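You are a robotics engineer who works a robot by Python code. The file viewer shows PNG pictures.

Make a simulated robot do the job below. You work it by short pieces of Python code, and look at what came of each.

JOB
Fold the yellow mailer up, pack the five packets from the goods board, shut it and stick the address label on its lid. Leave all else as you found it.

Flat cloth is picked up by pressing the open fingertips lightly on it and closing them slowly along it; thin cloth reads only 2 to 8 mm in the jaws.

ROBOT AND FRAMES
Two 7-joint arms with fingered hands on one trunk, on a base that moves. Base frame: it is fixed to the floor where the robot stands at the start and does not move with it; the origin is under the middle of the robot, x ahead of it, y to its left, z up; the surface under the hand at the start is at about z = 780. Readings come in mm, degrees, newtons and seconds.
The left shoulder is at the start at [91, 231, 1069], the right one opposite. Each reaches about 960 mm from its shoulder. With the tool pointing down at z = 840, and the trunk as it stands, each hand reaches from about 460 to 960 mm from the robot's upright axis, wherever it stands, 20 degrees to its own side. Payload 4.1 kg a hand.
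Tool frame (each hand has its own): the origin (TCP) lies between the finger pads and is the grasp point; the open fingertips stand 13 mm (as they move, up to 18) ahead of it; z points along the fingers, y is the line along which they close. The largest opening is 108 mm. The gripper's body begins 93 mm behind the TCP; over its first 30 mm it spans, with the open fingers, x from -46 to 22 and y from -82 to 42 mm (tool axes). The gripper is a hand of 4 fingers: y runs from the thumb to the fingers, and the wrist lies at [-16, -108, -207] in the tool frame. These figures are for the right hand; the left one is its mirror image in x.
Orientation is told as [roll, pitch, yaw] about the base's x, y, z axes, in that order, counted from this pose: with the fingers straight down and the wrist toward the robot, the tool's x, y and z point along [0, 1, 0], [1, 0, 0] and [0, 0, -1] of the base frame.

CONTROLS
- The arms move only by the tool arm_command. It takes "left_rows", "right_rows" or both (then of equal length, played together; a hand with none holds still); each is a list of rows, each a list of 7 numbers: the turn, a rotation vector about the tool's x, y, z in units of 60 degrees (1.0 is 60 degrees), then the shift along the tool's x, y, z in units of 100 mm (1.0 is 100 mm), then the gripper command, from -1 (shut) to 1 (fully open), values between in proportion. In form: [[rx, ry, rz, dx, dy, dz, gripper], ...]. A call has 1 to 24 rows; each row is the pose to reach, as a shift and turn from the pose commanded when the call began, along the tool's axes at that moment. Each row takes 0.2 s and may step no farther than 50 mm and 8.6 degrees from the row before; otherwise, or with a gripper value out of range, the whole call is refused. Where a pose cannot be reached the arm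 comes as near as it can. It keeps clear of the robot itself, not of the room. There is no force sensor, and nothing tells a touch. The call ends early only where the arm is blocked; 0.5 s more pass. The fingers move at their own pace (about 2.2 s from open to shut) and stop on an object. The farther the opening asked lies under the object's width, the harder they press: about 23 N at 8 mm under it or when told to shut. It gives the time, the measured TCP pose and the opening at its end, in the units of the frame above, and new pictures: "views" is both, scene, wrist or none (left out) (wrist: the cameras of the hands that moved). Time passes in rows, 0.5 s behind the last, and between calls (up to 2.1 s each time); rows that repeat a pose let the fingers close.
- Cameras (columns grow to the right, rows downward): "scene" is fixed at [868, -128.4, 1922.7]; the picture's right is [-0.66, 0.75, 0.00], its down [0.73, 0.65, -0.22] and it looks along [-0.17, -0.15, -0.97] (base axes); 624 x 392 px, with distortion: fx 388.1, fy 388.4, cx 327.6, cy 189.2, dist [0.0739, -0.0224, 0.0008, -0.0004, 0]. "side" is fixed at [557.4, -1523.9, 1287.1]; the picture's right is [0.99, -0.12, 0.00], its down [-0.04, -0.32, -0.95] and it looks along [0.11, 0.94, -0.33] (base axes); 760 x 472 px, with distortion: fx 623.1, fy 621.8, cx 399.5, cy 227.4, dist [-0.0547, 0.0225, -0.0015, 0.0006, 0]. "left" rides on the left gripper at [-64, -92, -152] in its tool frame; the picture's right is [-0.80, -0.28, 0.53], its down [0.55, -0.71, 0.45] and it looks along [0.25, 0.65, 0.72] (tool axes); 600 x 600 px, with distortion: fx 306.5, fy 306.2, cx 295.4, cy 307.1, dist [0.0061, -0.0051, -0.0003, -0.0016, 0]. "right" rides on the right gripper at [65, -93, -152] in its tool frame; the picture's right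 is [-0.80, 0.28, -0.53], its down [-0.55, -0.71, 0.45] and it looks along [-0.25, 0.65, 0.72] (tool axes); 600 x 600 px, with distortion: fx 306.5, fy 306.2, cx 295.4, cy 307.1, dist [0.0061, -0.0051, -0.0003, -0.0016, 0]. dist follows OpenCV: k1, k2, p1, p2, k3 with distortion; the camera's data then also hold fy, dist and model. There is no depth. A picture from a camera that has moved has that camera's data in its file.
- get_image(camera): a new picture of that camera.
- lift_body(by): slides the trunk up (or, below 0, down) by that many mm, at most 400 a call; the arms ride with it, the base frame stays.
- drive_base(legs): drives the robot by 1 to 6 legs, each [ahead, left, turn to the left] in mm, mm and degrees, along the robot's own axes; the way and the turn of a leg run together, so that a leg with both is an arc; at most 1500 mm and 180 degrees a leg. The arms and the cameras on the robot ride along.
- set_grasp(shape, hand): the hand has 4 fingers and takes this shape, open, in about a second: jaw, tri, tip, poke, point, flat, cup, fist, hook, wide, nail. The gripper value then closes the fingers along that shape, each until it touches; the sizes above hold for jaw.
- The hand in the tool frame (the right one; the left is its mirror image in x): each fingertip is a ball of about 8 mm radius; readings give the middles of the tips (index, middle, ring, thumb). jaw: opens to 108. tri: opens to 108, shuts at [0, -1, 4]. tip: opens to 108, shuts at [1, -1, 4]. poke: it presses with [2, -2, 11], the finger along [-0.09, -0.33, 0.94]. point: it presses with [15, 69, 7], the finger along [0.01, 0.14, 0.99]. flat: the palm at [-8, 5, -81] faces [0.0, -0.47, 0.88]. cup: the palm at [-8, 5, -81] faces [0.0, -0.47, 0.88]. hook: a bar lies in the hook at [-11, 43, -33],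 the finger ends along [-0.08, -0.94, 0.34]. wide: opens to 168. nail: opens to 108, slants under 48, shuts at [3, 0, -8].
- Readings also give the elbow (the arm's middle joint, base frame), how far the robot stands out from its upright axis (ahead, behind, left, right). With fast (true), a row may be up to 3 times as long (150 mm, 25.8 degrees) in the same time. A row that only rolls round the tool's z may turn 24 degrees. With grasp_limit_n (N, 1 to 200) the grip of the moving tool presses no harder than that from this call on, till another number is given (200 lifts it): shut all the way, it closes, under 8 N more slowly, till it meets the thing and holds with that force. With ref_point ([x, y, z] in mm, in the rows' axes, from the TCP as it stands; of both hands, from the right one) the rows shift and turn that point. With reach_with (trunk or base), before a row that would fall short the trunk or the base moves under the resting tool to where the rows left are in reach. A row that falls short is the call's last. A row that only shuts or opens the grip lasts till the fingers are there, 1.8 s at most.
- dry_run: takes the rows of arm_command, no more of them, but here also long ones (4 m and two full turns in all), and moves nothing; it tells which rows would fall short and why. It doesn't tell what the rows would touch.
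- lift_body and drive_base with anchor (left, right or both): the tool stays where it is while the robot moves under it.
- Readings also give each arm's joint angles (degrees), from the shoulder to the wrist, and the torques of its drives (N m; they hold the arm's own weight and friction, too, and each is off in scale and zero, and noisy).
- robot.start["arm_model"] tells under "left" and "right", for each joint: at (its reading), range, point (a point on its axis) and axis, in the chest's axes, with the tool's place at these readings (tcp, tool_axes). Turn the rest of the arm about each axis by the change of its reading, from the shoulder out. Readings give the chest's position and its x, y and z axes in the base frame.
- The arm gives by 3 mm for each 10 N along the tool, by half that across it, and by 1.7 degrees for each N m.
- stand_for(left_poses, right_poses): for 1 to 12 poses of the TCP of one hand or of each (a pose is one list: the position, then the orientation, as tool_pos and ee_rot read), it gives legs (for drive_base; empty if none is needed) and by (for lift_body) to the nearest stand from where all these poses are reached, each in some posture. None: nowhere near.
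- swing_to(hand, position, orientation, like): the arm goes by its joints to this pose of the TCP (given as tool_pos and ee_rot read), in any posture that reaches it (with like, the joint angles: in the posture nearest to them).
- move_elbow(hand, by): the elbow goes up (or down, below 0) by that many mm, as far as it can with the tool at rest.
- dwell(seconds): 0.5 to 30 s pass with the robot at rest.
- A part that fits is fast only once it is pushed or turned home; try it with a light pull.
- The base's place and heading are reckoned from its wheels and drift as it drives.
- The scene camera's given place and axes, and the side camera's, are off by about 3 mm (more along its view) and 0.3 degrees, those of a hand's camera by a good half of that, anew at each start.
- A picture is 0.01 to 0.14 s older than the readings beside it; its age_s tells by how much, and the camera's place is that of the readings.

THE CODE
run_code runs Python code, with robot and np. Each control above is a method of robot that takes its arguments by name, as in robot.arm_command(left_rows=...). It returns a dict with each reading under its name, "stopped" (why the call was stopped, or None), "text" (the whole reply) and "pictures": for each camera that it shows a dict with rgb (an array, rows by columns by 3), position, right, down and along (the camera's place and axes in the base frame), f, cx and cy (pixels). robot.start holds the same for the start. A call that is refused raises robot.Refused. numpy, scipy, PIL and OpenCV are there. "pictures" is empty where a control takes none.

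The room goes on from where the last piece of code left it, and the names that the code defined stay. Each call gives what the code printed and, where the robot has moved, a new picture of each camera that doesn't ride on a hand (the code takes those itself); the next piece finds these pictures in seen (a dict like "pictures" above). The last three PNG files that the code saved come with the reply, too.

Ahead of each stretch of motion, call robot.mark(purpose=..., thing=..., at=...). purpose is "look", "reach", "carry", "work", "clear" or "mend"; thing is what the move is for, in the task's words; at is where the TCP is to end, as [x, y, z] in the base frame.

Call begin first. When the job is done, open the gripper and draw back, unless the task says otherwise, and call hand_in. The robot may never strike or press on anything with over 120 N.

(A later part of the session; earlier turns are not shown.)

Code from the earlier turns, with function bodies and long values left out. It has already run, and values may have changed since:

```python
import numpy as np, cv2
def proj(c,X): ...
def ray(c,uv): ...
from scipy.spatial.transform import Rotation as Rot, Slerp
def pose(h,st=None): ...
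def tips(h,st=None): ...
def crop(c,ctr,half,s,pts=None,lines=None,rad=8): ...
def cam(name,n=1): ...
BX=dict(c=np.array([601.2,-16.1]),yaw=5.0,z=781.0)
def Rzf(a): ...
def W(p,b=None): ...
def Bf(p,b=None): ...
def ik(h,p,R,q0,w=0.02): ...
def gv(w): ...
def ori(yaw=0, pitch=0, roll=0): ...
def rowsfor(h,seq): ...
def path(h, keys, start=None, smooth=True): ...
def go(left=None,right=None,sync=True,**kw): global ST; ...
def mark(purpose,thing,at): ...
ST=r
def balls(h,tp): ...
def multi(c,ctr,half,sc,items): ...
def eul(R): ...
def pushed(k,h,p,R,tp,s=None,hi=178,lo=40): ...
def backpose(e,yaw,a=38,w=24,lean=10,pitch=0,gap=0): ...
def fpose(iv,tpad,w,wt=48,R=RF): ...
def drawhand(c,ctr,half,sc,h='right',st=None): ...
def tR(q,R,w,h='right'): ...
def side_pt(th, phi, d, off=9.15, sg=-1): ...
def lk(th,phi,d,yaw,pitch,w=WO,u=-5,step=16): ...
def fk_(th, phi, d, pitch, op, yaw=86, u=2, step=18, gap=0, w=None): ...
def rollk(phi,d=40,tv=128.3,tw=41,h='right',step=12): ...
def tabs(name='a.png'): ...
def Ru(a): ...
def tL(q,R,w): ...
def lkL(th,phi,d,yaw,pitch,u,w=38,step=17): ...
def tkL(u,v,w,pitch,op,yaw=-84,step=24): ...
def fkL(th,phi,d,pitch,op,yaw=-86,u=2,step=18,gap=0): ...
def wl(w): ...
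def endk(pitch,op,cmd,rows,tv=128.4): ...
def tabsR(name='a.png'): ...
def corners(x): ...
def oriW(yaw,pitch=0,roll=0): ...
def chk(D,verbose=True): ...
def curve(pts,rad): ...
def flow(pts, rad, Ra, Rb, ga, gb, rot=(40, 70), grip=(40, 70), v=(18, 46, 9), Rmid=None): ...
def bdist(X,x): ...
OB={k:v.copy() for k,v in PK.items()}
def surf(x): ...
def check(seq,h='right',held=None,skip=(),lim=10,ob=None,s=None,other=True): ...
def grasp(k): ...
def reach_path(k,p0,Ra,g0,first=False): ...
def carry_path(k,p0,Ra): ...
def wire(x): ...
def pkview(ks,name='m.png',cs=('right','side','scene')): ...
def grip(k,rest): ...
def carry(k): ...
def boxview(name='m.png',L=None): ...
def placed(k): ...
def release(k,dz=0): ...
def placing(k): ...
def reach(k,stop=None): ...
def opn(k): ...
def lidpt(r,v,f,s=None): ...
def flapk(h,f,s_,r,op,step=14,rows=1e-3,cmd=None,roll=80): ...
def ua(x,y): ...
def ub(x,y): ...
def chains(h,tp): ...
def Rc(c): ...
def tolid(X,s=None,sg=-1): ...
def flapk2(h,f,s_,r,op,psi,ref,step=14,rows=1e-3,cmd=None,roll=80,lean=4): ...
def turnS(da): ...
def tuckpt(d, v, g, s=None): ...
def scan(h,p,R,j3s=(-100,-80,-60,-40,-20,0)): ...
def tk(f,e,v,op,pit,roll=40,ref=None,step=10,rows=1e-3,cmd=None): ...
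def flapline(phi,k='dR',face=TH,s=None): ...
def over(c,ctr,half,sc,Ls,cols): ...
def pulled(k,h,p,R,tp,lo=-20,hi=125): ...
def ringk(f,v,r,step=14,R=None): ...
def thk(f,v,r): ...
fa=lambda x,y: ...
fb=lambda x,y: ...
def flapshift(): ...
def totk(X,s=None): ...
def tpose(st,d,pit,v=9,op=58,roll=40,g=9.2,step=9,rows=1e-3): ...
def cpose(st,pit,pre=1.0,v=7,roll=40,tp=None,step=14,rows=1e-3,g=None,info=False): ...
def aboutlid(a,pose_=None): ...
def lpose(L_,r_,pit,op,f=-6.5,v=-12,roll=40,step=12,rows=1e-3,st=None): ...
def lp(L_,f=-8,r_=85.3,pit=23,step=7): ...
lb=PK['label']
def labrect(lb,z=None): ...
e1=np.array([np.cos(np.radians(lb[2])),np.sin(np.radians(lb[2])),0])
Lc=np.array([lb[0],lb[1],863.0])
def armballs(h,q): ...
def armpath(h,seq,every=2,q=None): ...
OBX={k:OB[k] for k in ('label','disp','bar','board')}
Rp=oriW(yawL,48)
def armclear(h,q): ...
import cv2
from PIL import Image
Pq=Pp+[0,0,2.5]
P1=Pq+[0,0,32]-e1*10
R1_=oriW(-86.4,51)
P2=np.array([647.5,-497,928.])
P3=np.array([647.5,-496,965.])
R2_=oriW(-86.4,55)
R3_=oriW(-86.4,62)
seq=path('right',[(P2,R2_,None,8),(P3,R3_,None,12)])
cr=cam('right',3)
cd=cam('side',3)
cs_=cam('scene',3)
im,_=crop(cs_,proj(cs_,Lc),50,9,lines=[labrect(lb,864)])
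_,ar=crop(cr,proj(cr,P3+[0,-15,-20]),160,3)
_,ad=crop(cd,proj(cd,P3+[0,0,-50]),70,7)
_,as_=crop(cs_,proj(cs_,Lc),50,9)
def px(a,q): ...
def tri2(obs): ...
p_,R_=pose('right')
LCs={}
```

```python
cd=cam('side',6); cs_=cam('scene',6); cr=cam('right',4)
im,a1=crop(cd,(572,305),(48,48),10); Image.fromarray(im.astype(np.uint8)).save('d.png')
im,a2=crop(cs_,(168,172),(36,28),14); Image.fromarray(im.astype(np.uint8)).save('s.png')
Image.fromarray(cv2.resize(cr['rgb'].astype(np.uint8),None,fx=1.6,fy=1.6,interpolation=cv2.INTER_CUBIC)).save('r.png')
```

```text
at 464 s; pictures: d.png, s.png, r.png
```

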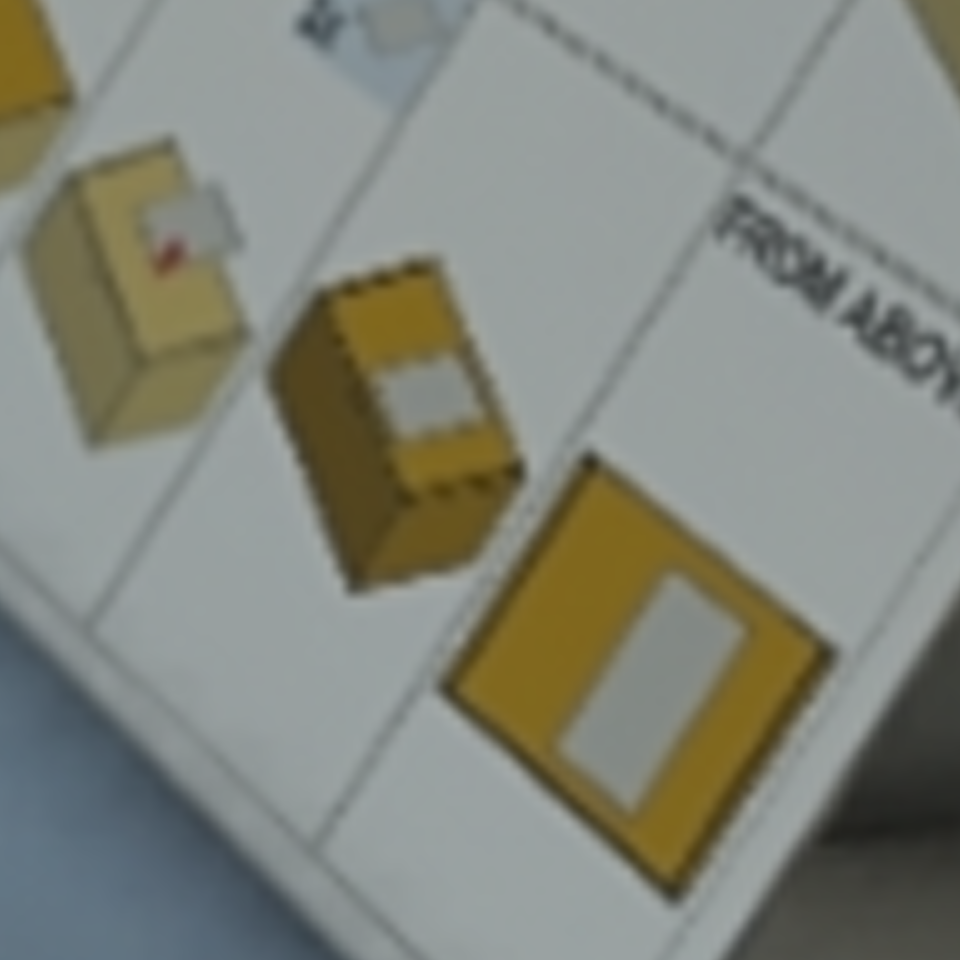

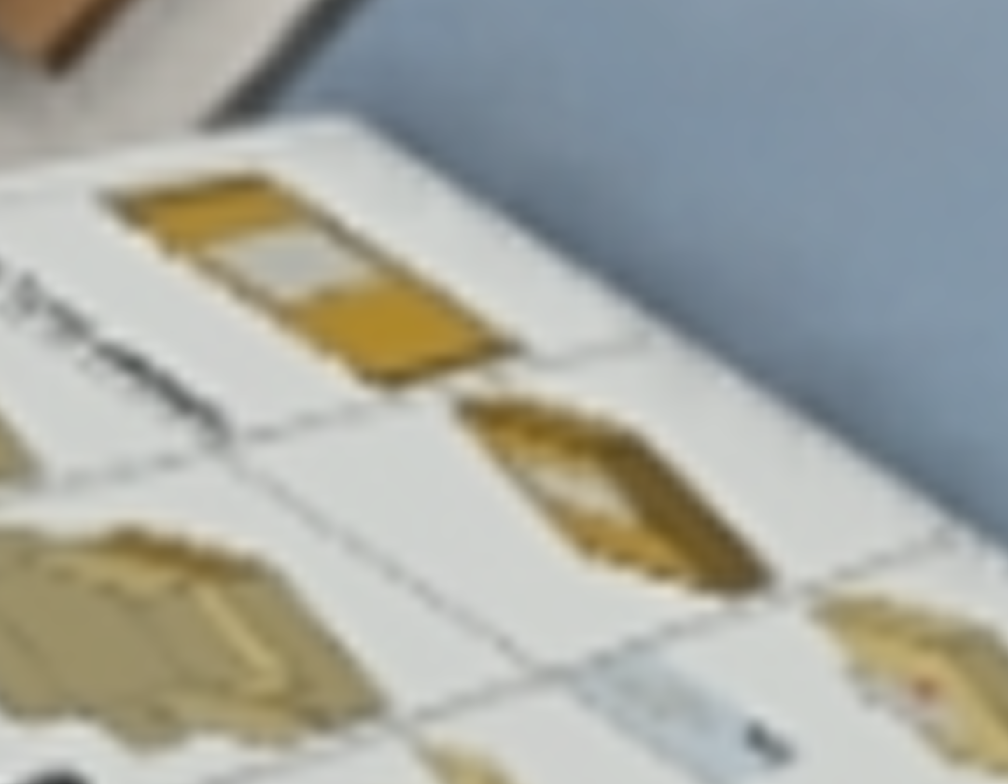

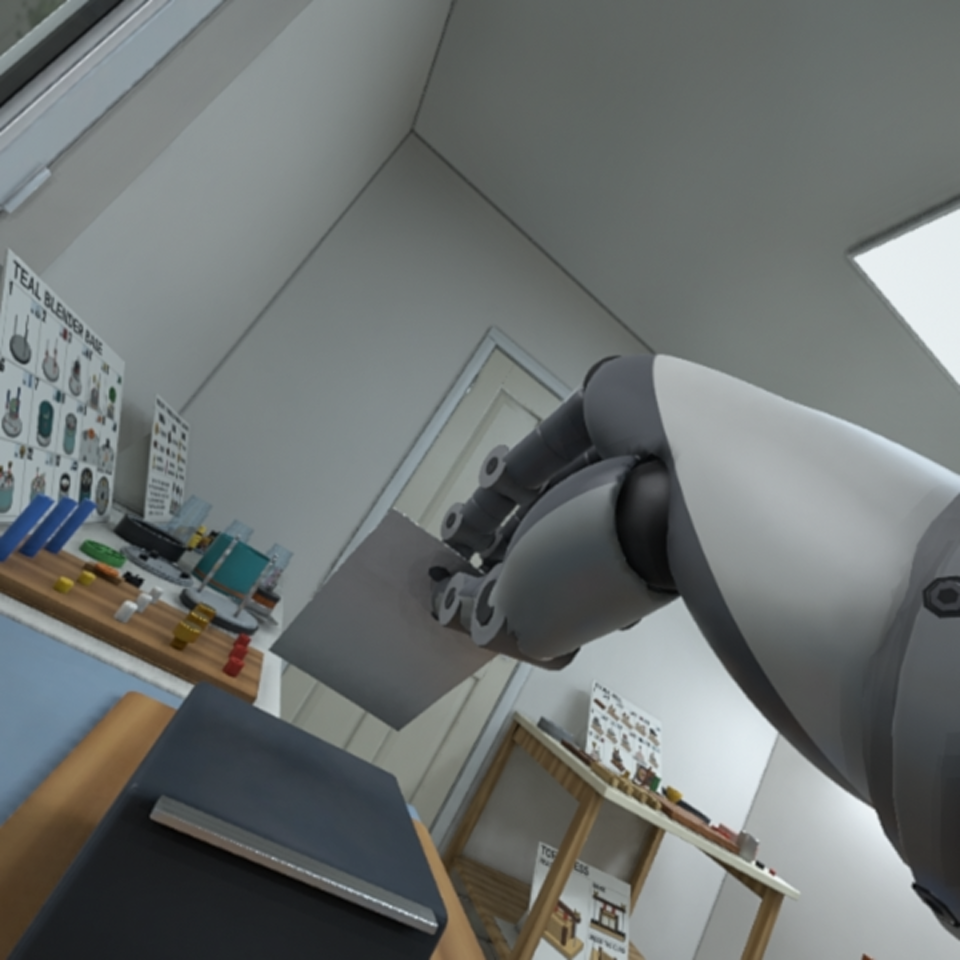

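```python
H=cv2.getPerspectiveTransform(np.float32([(588,450),(840,653),(678,903),(437,690)]),np.float32([(76,119),(76,-119),(-76,-119),(-76,119)]))
Lq=cv2.perspectiveTransform(np.float32([[(675,567),(752,630),(635,817),(555,748)]]),H)[0]; print(Lq.round(1),Lq.mean(0))
print(OBX.keys(), OB.keys())
for pit in (45,50,55,62,68):
    R=ori(0,pit); P,Rr,N=balls('right',ST['right_fingertips']); X=P@(Rzf(-BX['yaw'])@R).T
    low=X[:,2]-Rr; i=np.argsort(low)[:6]; print(pit,[(N[j],int(X[j,0]),int(low[j])) for j in i])
    for u_,w_ in ((-40,112),(-30,160)):
        q,e=ik('right',W([u_,-22,w_]),R,np.array(ST['right_joint angles'],float)); print('   ',u_,w_,q.round(0),round(e,1),armclear('right',q))
```

```text
[[ 56.9  15.2]
 [ 56.8 -57.4]
 [-57.  -59.4]
 [-57.4  18.2]] [ -0.16 -20.87]
dict_keys(['label', 'disp', 'bar', 'board']) dict_keys(['JAGGERY', 'COCOA', 'VANILLA', 'SOYBEANS', 'DATES', 'label', 'disp', 'bar', 'board'])
45 [('thumb3.0', -3, -14), ('thumb2.8', -7, -14), ('thumb2.7', -12, -13), ('thumb2.5', -16, -13), ('thumb2.3', -21, -13), ('thumb2.2', -25, -12)]
    -40 112 [ 16.  20. -59. 120. -51. -74.  68.] 0.0 wrist [317.0, -59.0, 963.0] table 108(37) box 94 board 211
    -30 160 [ 21.  18. -57. 124. -45. -80.  62.] 0.0 wrist [327.0, -58.0, 1011.0] table 133(43) box 125 board 184
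50 [('thumb2.0', -29, -15), ('thumb2.0', -29, -15), ('thumb2.2', -25, -15), ('thumb2.3', -20, -15), ('thumb2.5', -16, -14), ('thumb2.7', -11, -14)]
    -40 112 [ 15.  21. -60. 118. -57. -71.  74.] 0.0 wrist [311.0, -59.0, 943.0] table 93(37) box 89 board 217
    -30 160 [ 20.  20. -59. 122. -52. -75.  66.] 0.0 wrist [321.0, -59.0, 991.0] table 121(37) box 117 board 190
55 [('thumb2.0', -29, -17), ('thumb2.0', -29, -17), ('thumb1.8', -35, -17), ('thumb2.2', -24, -17), ('thumb1.7', -42, -17), ('thumb2.3', -20, -16)]
    -40 112 [ 15.  22. -61. 115. -64. -68.  79.] 0.0 wrist [308.0, -59.0, 923.0] table 79(38) box 85 board 221
    -30 160 [ 19.  21. -59. 120. -58. -72.  72.] 0.0 wrist [318.0, -59.0, 971.0] table 102(37) box 110 board 195
62 [('cam2.0', -233, -43), ('cam1.8', -228, -39), ('cam1.7', -222, -35), ('cam1.5', -217, -32), ('cam0.0', -177, -30), ('cam0.2', -181, -29)]
    -40 112 [ 15.  24. -62. 111. -74. -67.  88.] 0.0 wrist [306.0, -59.0, 895.0] table 61(38) box 79 board 215
    -30 160 [ 18.  23. -60. 116. -68. -68.  80.] 0.0 wrist [316.0, -59.0, 943.0] table 76(37) box 98 board 200
68 [('cam2.0', -232, -67), ('cam1.8', -226, -63), ('cam1.7', -221, -59), ('cam1.5', -216, -54), ('cam1.3', -210, -50), ('cam0.0', -175, -49)]
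    -40 112 [ 16.  25. -63. 107. -81. -67.  96.] 0.0 wrist [307.0, -59.0, 870.0] table 49(38) box 74 board 205
    -30 160 [ 18.  24. -61. 112. -76. -67.  88.] 0.0 wrist [317.0, -59.0, 918.0] table 53(38) box 89 board 197
at 464 s; pictures: none, as the robot has not moved
```

```python
RZ45=Rot.from_euler('z',-4.3,degrees=True).as_matrix()
def oL(pit,yaw=0): return ori(yaw,pit)@RZ45
Rh=oL(64); Ph=W([-12,-22,166])
for k in LCs: print(k,Bf(Ph+Rh@LCs[k]).round(1))
seq=flow([P3,[640,-440,1000],[590,-120,1000],Ph],70,R3_,Rh,-1,-1,rot=(5,170),v=(14,40,9))
print(len(seq)); armpath('right',seq,2)
LP=np.array([LCs['near+'],LCs['far+'],LCs['far-'],(LCs['far+']+LCs['far-'])/2])
print(check(seq,'right',held=(LP,0),lim=40,ob=OBX))
print(robot.dry_run(right_rows=rowsfor('right',seq[:24]))['text'][:600])
```

```text
near+ [-25.2  17.7 170.8]
far+ [60.4 17.  97.5]
far- [ 60.3 -59.1  96.8]
18
0 [645.0, -479.0, 975.0] [30, 21, -16, 77, -73, -98, 78] e0 wrist [597.0, -250.0, 975.0] table 55(43) box 96 board 68
2 [638.0, -429.0, 993.0] [24, 23, -20, 93, -70, -91, 73] e0 wrist [530.0, -221.0, 991.0] table 59(44) box 61 board 86
4 [630.0, -377.0, 1000.0] [19, 25, -25, 105, -66, -84, 71] e0 wrist [471.0, -205.0, 996.0] table 65(43) box 41 board 109
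6 [622.0, -324.0, 1000.0] [15, 28, -30, 113, -63, -75, 71] e0 wrist [422.0, -201.0, 994.0] table 73(43) box 49 board 129
8 [614.0, -271.0, 1000.0] [13, 32, -34, 119, -59, -66, 73] e0 wrist [389.0, -206.0, 994.0] table 92(43) box 75 board 145
10 [605.0, -218.0, 1000.0] [12, 37, -37, 123, -55, -55, 76] e0 wrist [371.0, -216.0, 994.0] table 103(36) box 96 board 151
12 [594.0, -152.0, 997.0] [14, 34, -42, 123, -56, -52, 75] e0 wrist [362.0, -181.0, 992.0] table 102(36) box 92 board 166
14 [580.0, -84.0, 976.0] [15, 25, -49, 119, -63, -56, 73] e0 wrist [348.0, -114.0, 971.0] table 85(37) box 99 board 191
16 [570.0, -47.0, 953.0] [15, 21, -52, 115, -68, -57, 75] e0 wrist [338.0, -76.0, 948.0] table 67(37) box 91 board 208
17 [567.0, -37.0, 947.0] [14, 20, -53, 114, -70, -57, 76] e0 wrist [335.0, -66.0, 942.0] table 63(37) box 88 board 213
{'label': (37.2, -0.5, 'packet'), 'L': (16.8, 17, 'packet'), 'B': (20.9, 17, 'packet')}
every row is in reach
right fingertips at the last pose, as now bent (base frame): [[570.0, -28.0, 950.0], [571.0, -47.0, 950.0], [502.0, -66.0, 976.0], [565.0, -37.0, 940.0]]
at 464 s; pictures: scene, side
```

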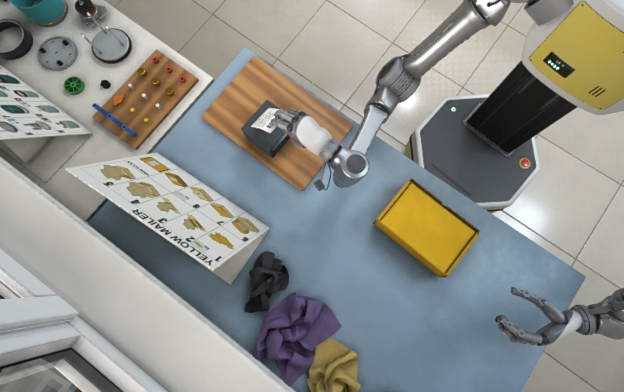

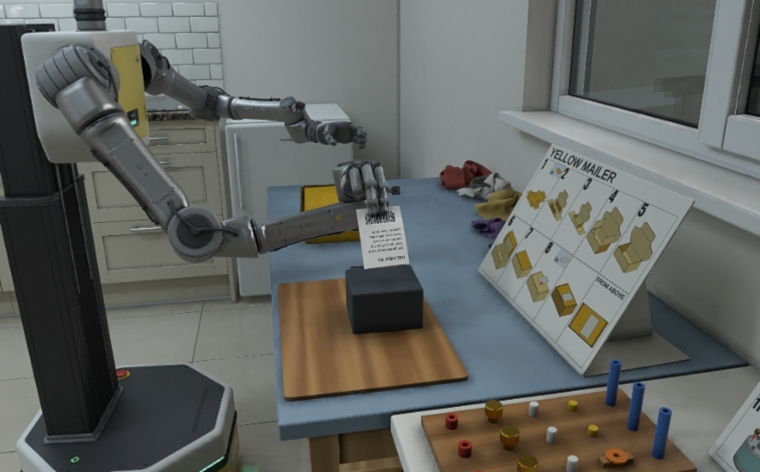

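```python
Ph=W([-12,-22,171])
seq=flow([P3,[640,-440,1003],[590,-120,1003],Ph],70,R3_,Rh,-1,-1,rot=(5,170),v=(14,38,8))
mark('carry','address label',W([-36,-22,107]))
go(right=seq)
def lview(n=3):
    global cr,cd,cs_,ar,ad,as_
    cr=cam('right',n); cd=cam('side',n); cs_=cam('scene',n); p_,R_=pose('right')
    tg=np.array([W([u,v,79.0+u/50]) for u,v in ((57,17.5),(57,-59.5),(-57,-59.5),(-57,17.5),(57,17.5))])
    ld=np.array([W([u,v,79.0+u/50]) for u,v in ((73,107),(73,-107),(-72,-107),(-72,107),(73,107))])
    im,ar=crop(cr,proj(cr,W([0,-21,100])),170,2.8,lines=[tg,ld]); Image.fromarray(im.astype(np.uint8)).save('r.png')
    im,ad=crop(cd,proj(cd,W([-20,-21,110])),(70,55),8,lines=[tg]); Image.fromarray(im.astype(np.uint8)).save('d.png')
    im,as_=crop(cs_,proj(cs_,W([0,0,80])),55,9,lines=[tg,ld]); Image.fromarray(im.astype(np.uint8)).save('s.png')
lview(); print(ST['right_fingertips'])
```

```text
left box [ 55.5 245.5 174.9] err [ 2.1 -1.1 -0.4] rot err [-0.3 -0.1 -0.1] w 58.7 q [18.1, 64.9, -27.2, 112.2, 124.2, -8.6, 22.3]
right box [-13.7 -22.6 170.9] err [-1.7 -0.6 -0.1] rot err [0.  0.1 0.1] w 1.9 q [14.2, 19.2, -52.8, 114.9, -69.3, -57.1, 74.0]
[[8.8, 4.2, 2.6], [-9.7, 2.8, 2.7], [-27.6, -4.9, -70.8], [0.5, -8.5, 2.3]]
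at 468 s; pictures: scene, side, r.png, d.png, s.png
```

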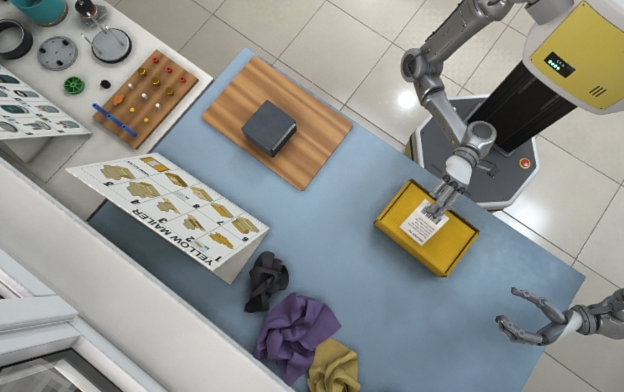

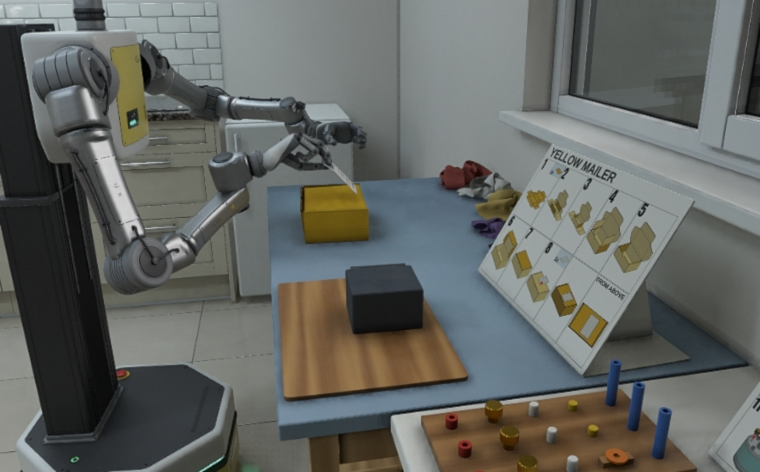

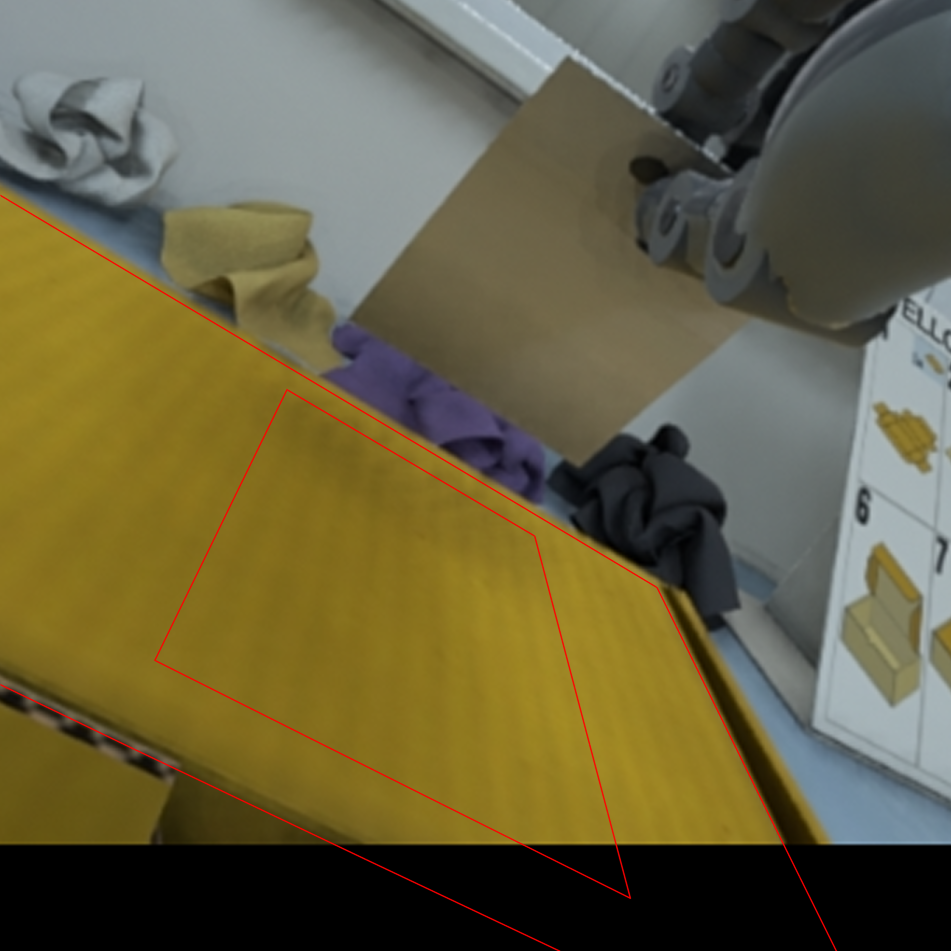

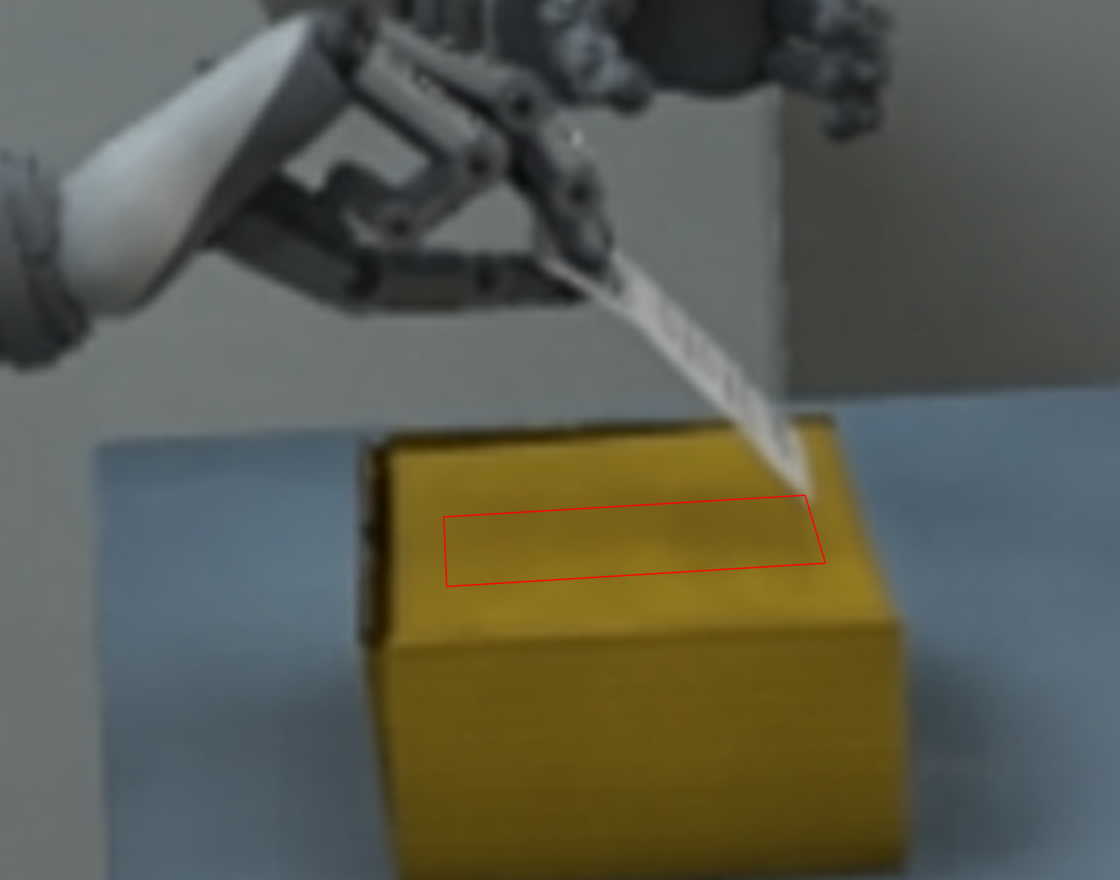

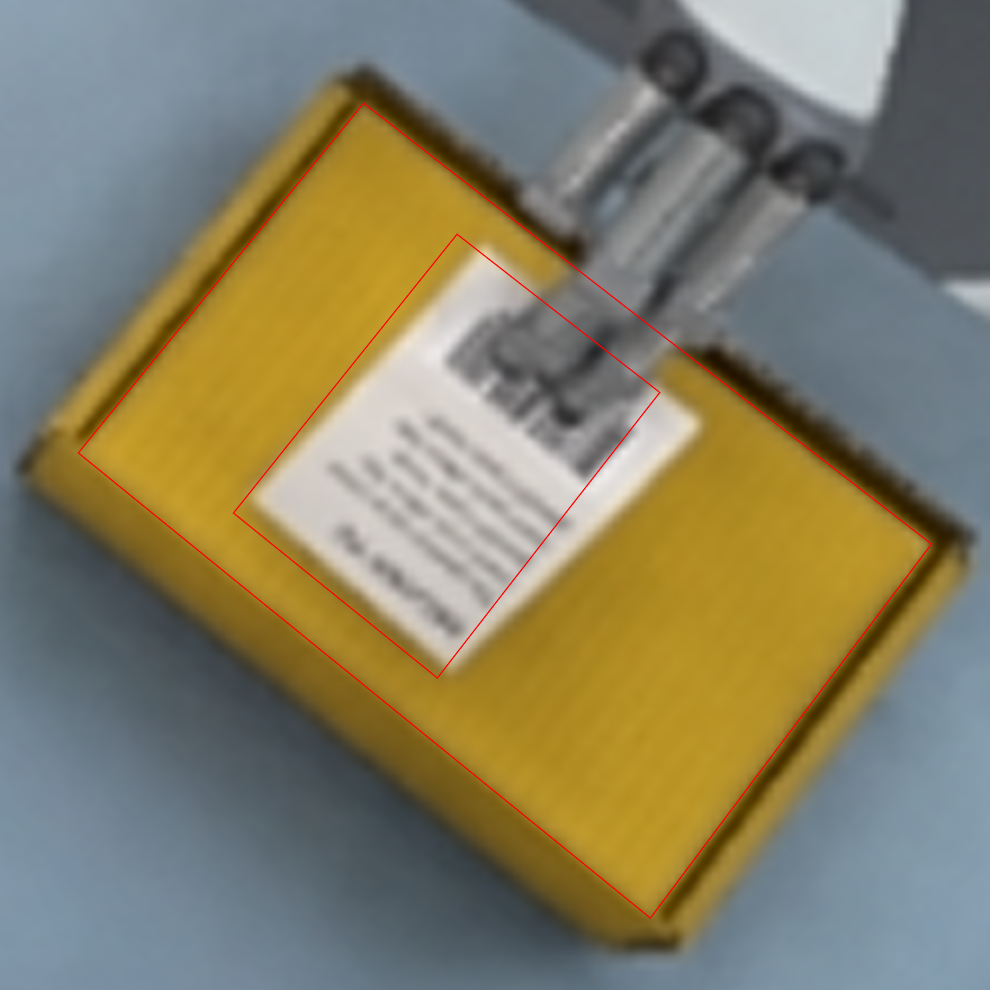

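```python
p_,R_=pose('right')
for n,obs in (('near+',[(cs_,px(as_,(702,422))),(cr,px(ar,(570,56)))]),('near-',[(cs_,px(as_,(482,243))),(cd,px(ad,(540,258)))]),('far+',[(cs_,px(as_,(447,674))),(cr,px(ar,(350,317)))]),('far-',[(cd,px(ad,(812,500))),(cs_,px(as_,(254,497))),(cr,px(ar,(581,466)))])):
    X,e=tri2(obs); LCs[n]=R_.T@(X-p_); print(n,Bf(X).round(1),e,'tool',LCs[n].round(1))
for pit in (58,62,66):
    R=oL(pit); P,Rr,N=balls('right',ST['right_fingertips']); X=P@(Rzf(-BX['yaw'])@R).T
    low=X[:,2]-Rr; print(pit,[(N[j],int(X[j,0]),int(X[j,1]),int(low[j])) for j in range(len(N)) if N[j].startswith('thumb')][::3])
print(Bf(lidpt(0,0,-3)),Bf(lidpt(72,0,-3)),Bf(lidpt(144,0,-3)))
```

```text
near+ [-25.8  18.1 177.6] [0.4, 0.4] tool [ 40.6   3.7 -13.7]
near- [-26.2 -58.3 177.6] [1.2, 1.2] tool [-35.6  -2.1 -14.2]
far+ [ 58.8  15.9 101.6] [0.4, 0.4] tool [ 40.5 -27.4  95.7]
far- [ 53.7 -59.  100.6] [0.7, 0.2, 0.7] tool [-33.9 -36.1  91.3]
58 [('thumb0.0', -95, 2, 11), ('thumb0.5', -82, 1, -4), ('thumb1.0', -69, 0, -20), ('thumb1.3', -56, 0, -20), ('thumb1.8', -35, 0, -20), ('thumb2.2', -24, 0, -19), ('thumb2.7', -11, 0, -17)]
62 [('thumb0.0', -97, 2, 4), ('thumb0.5', -82, 1, -10), ('thumb1.0', -68, 0, -24), ('thumb1.3', -55, 0, -24), ('thumb1.8', -34, 0, -22), ('thumb2.2', -23, 0, -21), ('thumb2.7', -10, 0, -18)]
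66 [('thumb0.0', -98, 2, -2), ('thumb0.5', -83, 1, -15), ('thumb1.0', -67, 0, -29), ('thumb1.3', -54, 0, -27), ('thumb1.8', -33, 0, -25), ('thumb2.2', -22, 0, -23), ('thumb2.7', -9, 0, -19)]
[72.56 -0.   82.14] [ 0.58 -0.   80.25] [-71.39  -0.    78.37]
at 468 s; pictures: none, as the robot has not moved
```

```python
keys=[(W([-11,-21.5,151]),oL(64),None,9),(W([-24,-21.5,135.5]),oL(63),None,8),(W([-32,-21.5,120.5]),oL(61.5),None,7),(W([-35.5,-21.5,107]),oL(60),None,5)]
seq=path('right',keys)
print(check(seq,'right',lim=10,ob=OBX)); armpath('right',seq,4)
mark('carry','address label',keys[-1][0])
go(right=seq)
lview(); print(ST['right_fingertips'])
```

```text
{'F': (5.9, 9, 'thumb1.5'), 'L': (8.1, 9, 'thumb2.0'), 'T': (9.4, 9, 'thumb1.8')}
0 [568.0, -36.0, 943.0] [14, 19, -53, 113, -70, -56, 76] e0 wrist [335.0, -66.0, 938.0] table 59(37) box 85 board 216
4 [554.0, -36.0, 915.0] [12, 20, -54, 112, -74, -56, 80] e0 wrist [322.0, -66.0, 915.0] table 53(38) box 76 board 227
8 [545.0, -37.0, 893.0] [10, 20, -55, 111, -74, -56, 81] e0 wrist [313.0, -66.0, 902.0] table 59(38) box 75 board 237
9 [544.0, -37.0, 888.0] [10, 20, -55, 111, -73, -56, 81] e0 wrist [312.0, -66.0, 899.0] table 60(38) box 74 board 239
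left box [ 55.5 245.5 174.9] err [ 2.1 -1.1 -0.4] rot err [-0.3 -0.1 -0.1] w 58.7 q [18.1, 64.9, -27.2, 112.2, 124.2, -8.6, 22.4]
right box [-36.6 -22.6 107. ] err [-1.1 -1.1  0. ] rot err [0.1 0.2 0.1] w 1.9 q [9.2, 20.3, -55.2, 111.5, -73.2, -56.5, 80.0]
[[8.8, 4.2, 2.6], [-9.7, 2.8, 2.7], [-27.6, -4.9, -70.8], [0.5, -8.5, 2.3]]
at 471 s; pictures: scene, side, r.png, d.png, s.png
```

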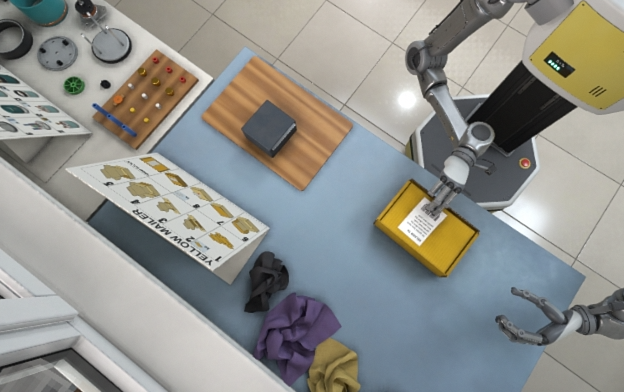

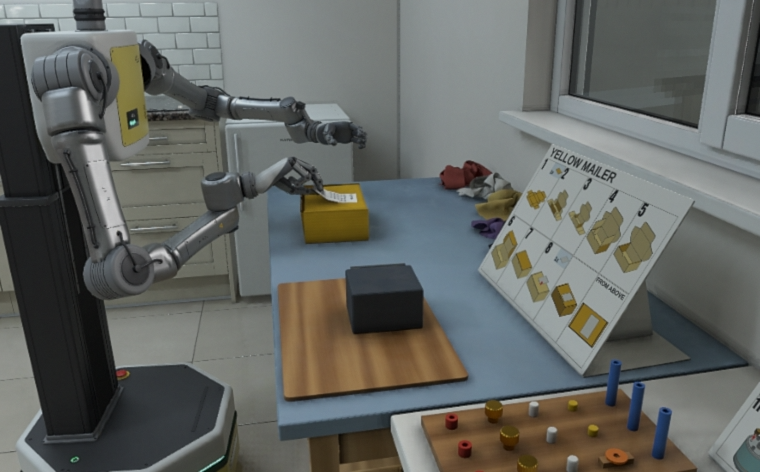

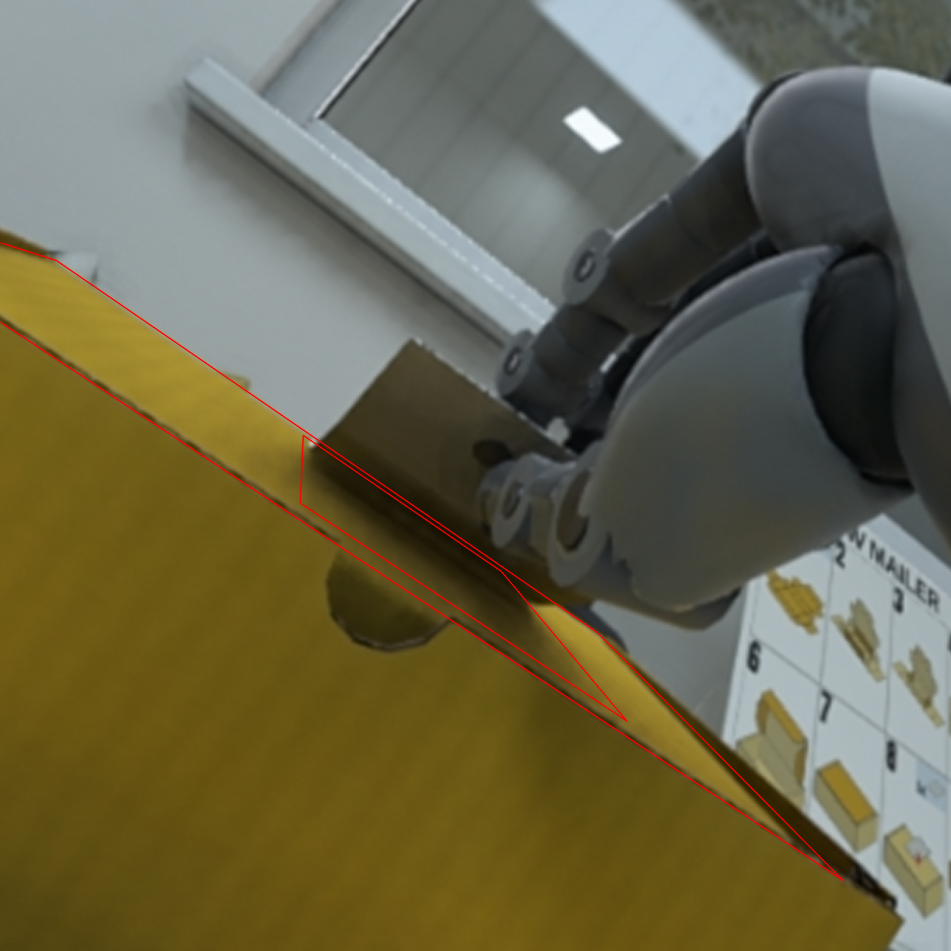

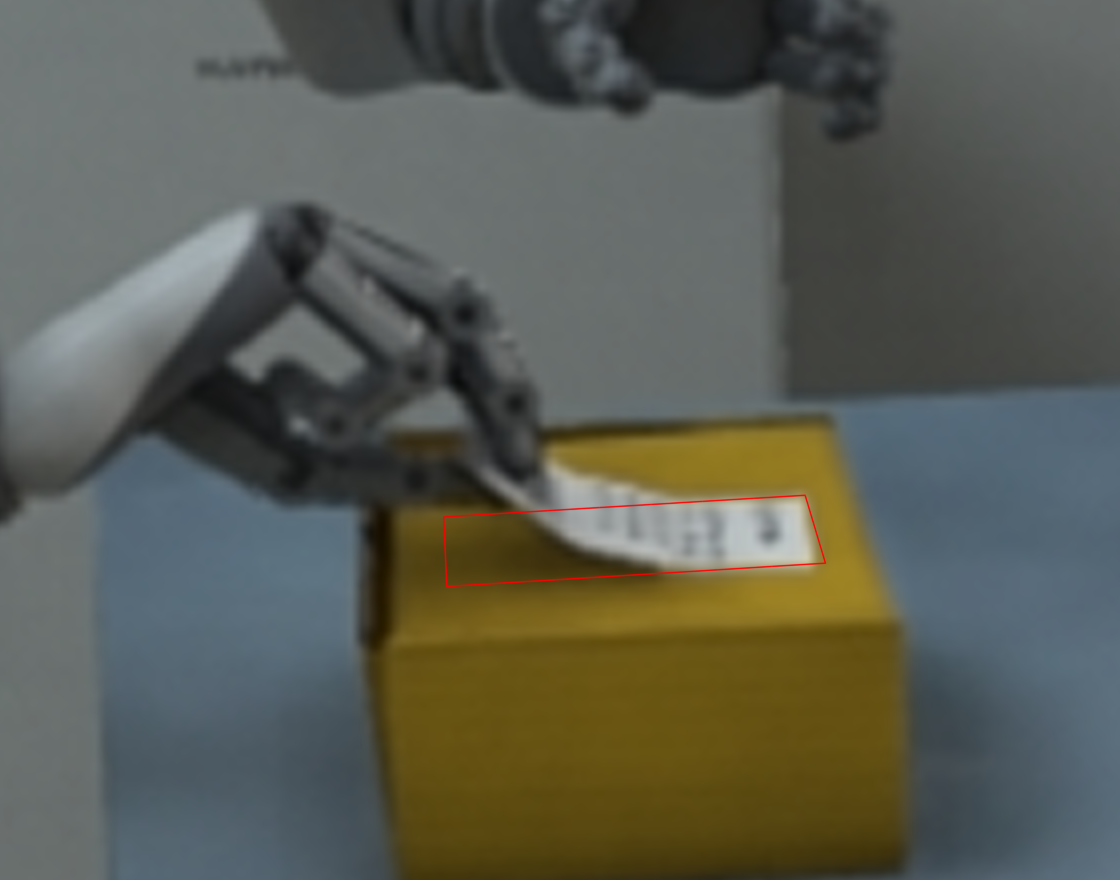

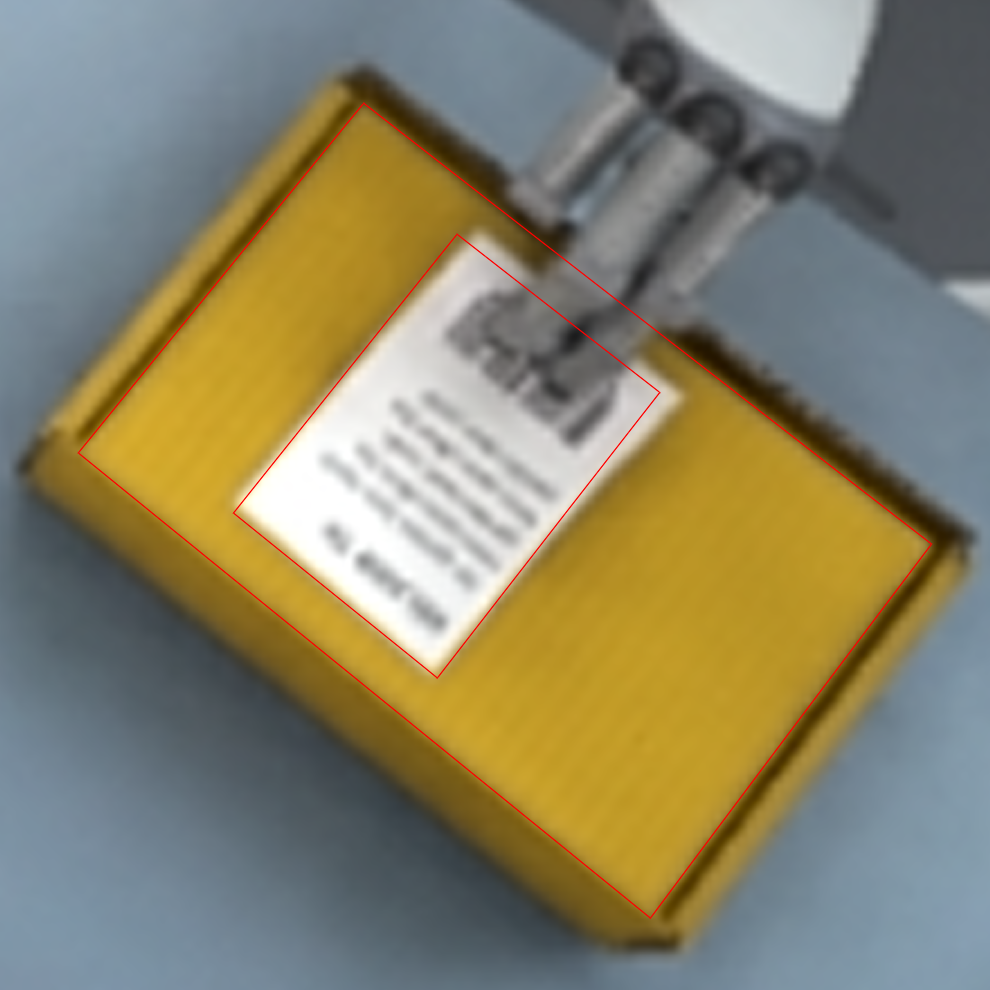

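```python
Po_=W([-35,-21.5,109]); g14=gv(15)
seq=[(W([-35.3,-21.5,108]),oL(60),gv(8)),(Po_,oL(60),g14),(Po_,oL(60),g14)]
print(check(seq,'right',lim=10,ob=OBX))
mark('clear','address label',W([-66,-21.5,111]))
go(right=seq)
lview(); print(ST['right_fingertips'], Bf(tips('right')).round(1))
```

```text
{'F': (4.3, 0.5, 'thumb1.7'), 'L': (5.6, 0.5, 'thumb2.0'), 'T': (7.4, 0.5, 'thumb1.8')}
left box [ 55.4 245.8 174.9] err [ 2.  -0.8 -0.4] rot err [-0.3 -0.1 -0.1] w 58.7 q [18.2, 65.0, -27.2, 112.3, 124.2, -8.6, 22.4]
right box [-36.9 -21.6 109.9] err [-1.9 -0.1  0.9] rot err [0.1 0.2 0.1] w 16.9 q [9.8, 20.5, -55.7, 112.0, -72.6, -57.2, 79.7]
[[8.9, 14.3, 3.6], [-9.9, 13.7, 3.6], [-26.4, -7.7, -62.9], [-0.9, -20.0, 3.0]] [[-26.9 -11.6 119.8]
 [-26.5 -30.4 120.5]
 [-94.  -48.6 136.6]
 [-44.3 -23.9  91.2]]
at 472 s; pictures: scene, side, r.png, d.png, s.png
```

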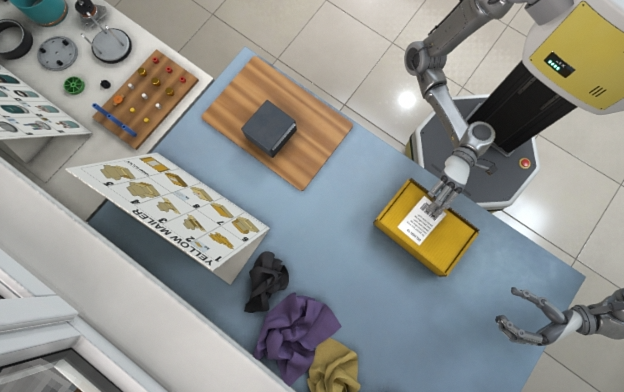

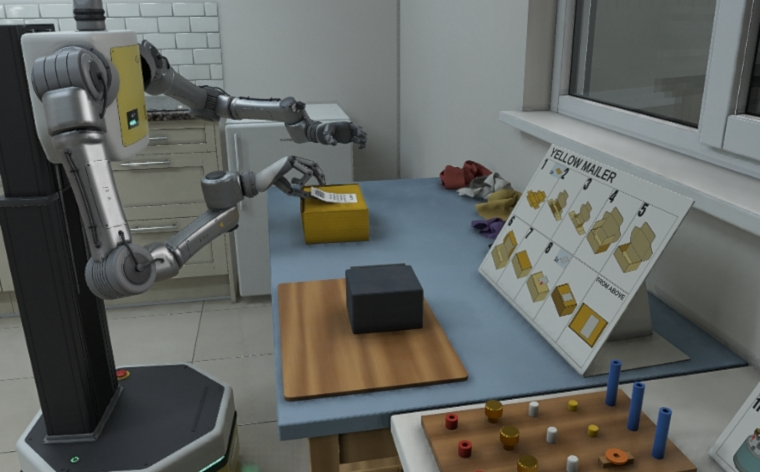

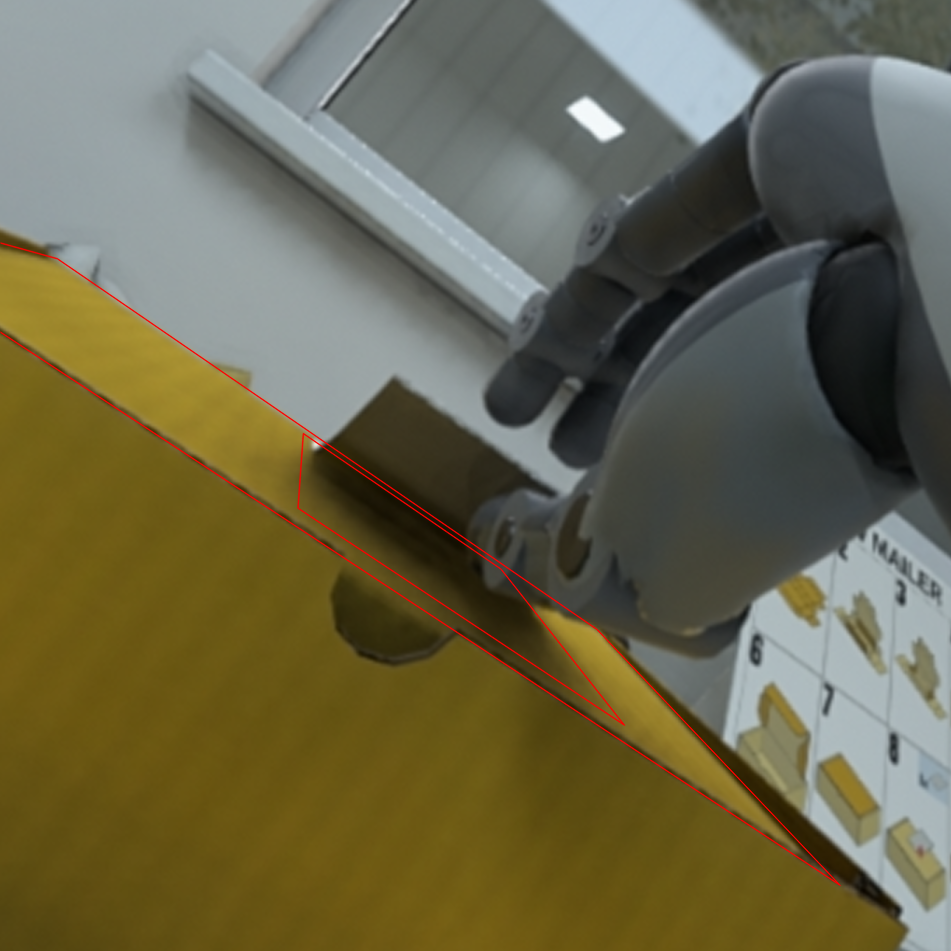

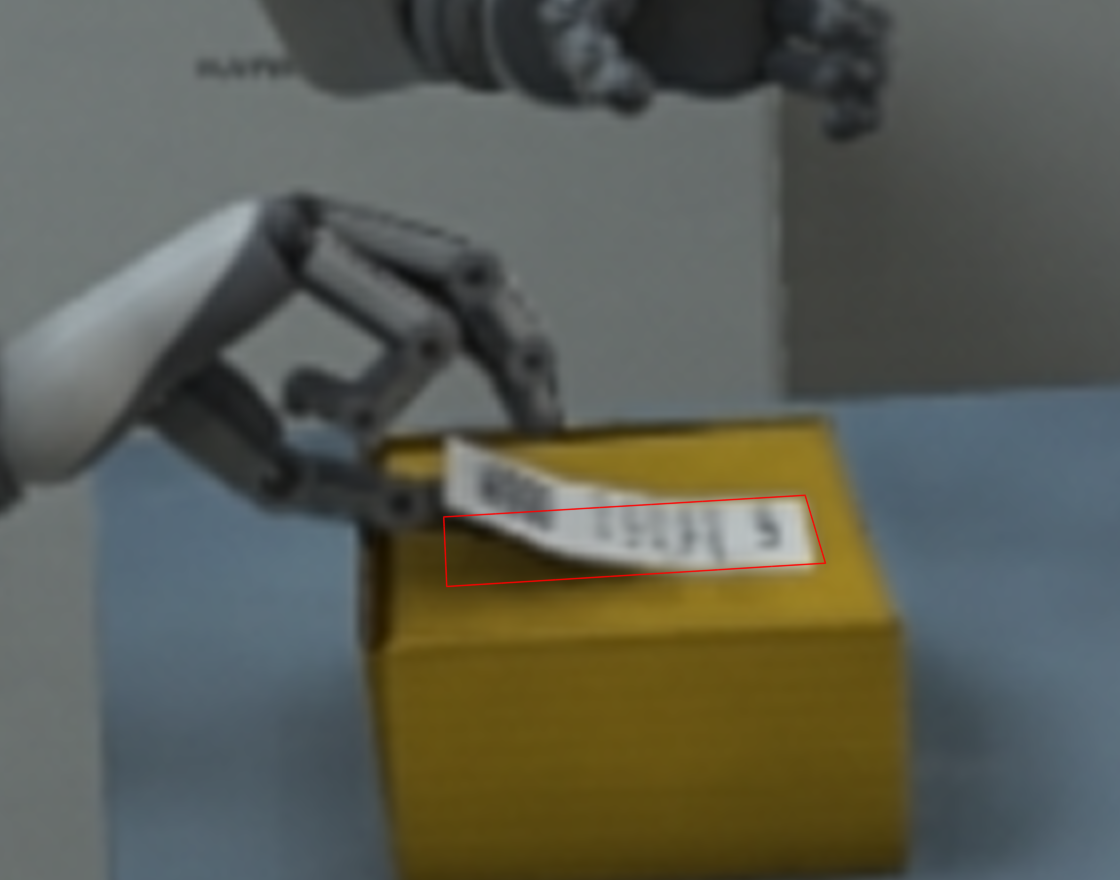

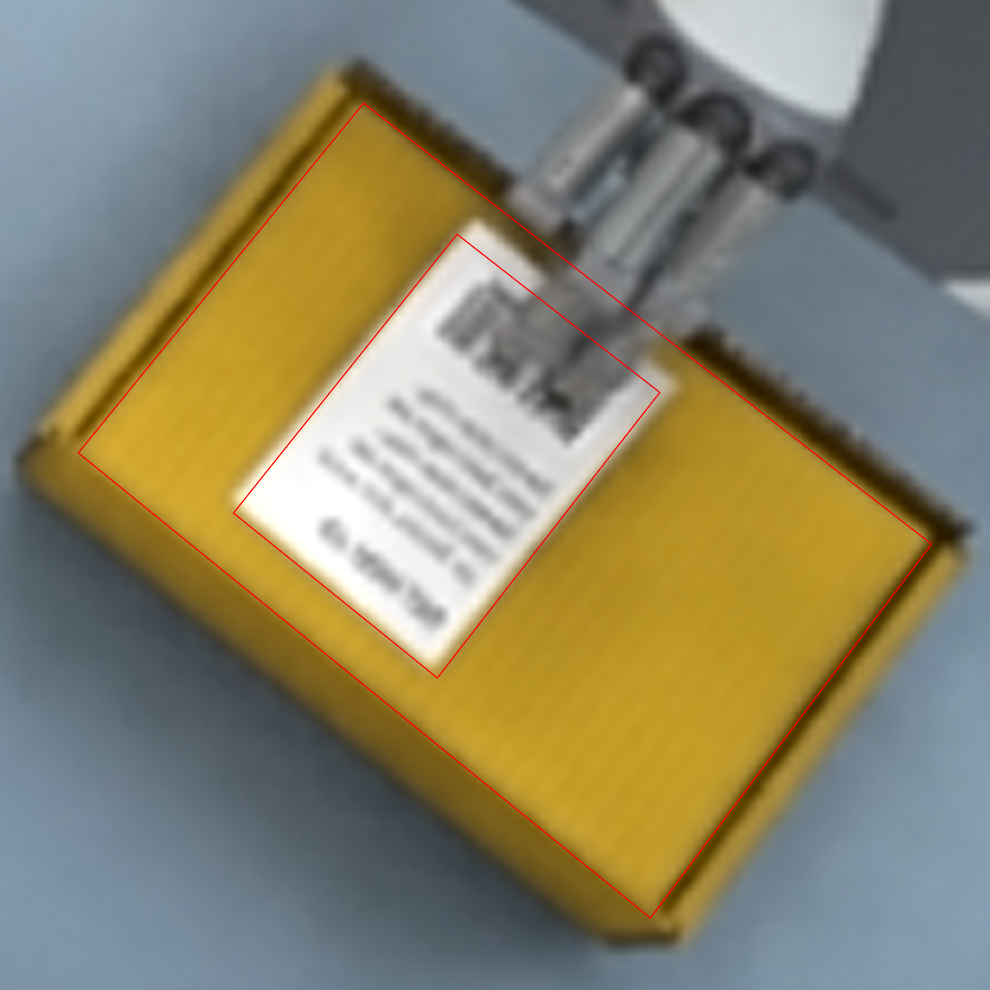

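```python
keys=[(W([-36,-21.5,115]),oL(57),None,5),(W([-50,-21.5,116]),oL(54),None,8),(W([-68,-21.5,120]),oL(50),None,10)]
seq=path('right',keys)
print(check(seq,'right',lim=14,ob=OBX))
mark('clear','address label',keys[-1][0])
go(right=seq)
lview(); print(ST['right_fingertips'], Bf(tips('right')).round(1))
```

```text
{'F': (11.4, 0, 'thumb1.7'), 'L': (12.2, -0.5, 'thumb2.0'), 'T': (13.7, 0, 'thumb2.0')}
left box [ 55.4 245.4 174.9] err [ 2.  -1.2 -0.4] rot err [-0.3 -0.1 -0.1] w 58.7 q [18.2, 65.0, -27.2, 112.3, 124.2, -8.6, 22.4]
right box [-68.3 -20.4 120.8] err [-0.3  1.1  0.8] rot err [-0.1 -0.   0.4] w 18.3 q [7.6, 17.8, -57.0, 122.5, -59.2, -64.2, 62.2]
[[9.2, 15.1, 4.1], [-9.4, 14.7, 3.3], [-27.1, -7.2, -59.6], [-1.2, -18.1, 3.2]] [[ -55.9  -10.   129.1]
 [ -55.8  -28.6  130.5]
 [-117.   -48.2  155.2]
 [ -77.3  -23.1  105. ]]
at 474 s; pictures: scene, side, r.png, d.png, s.png
```

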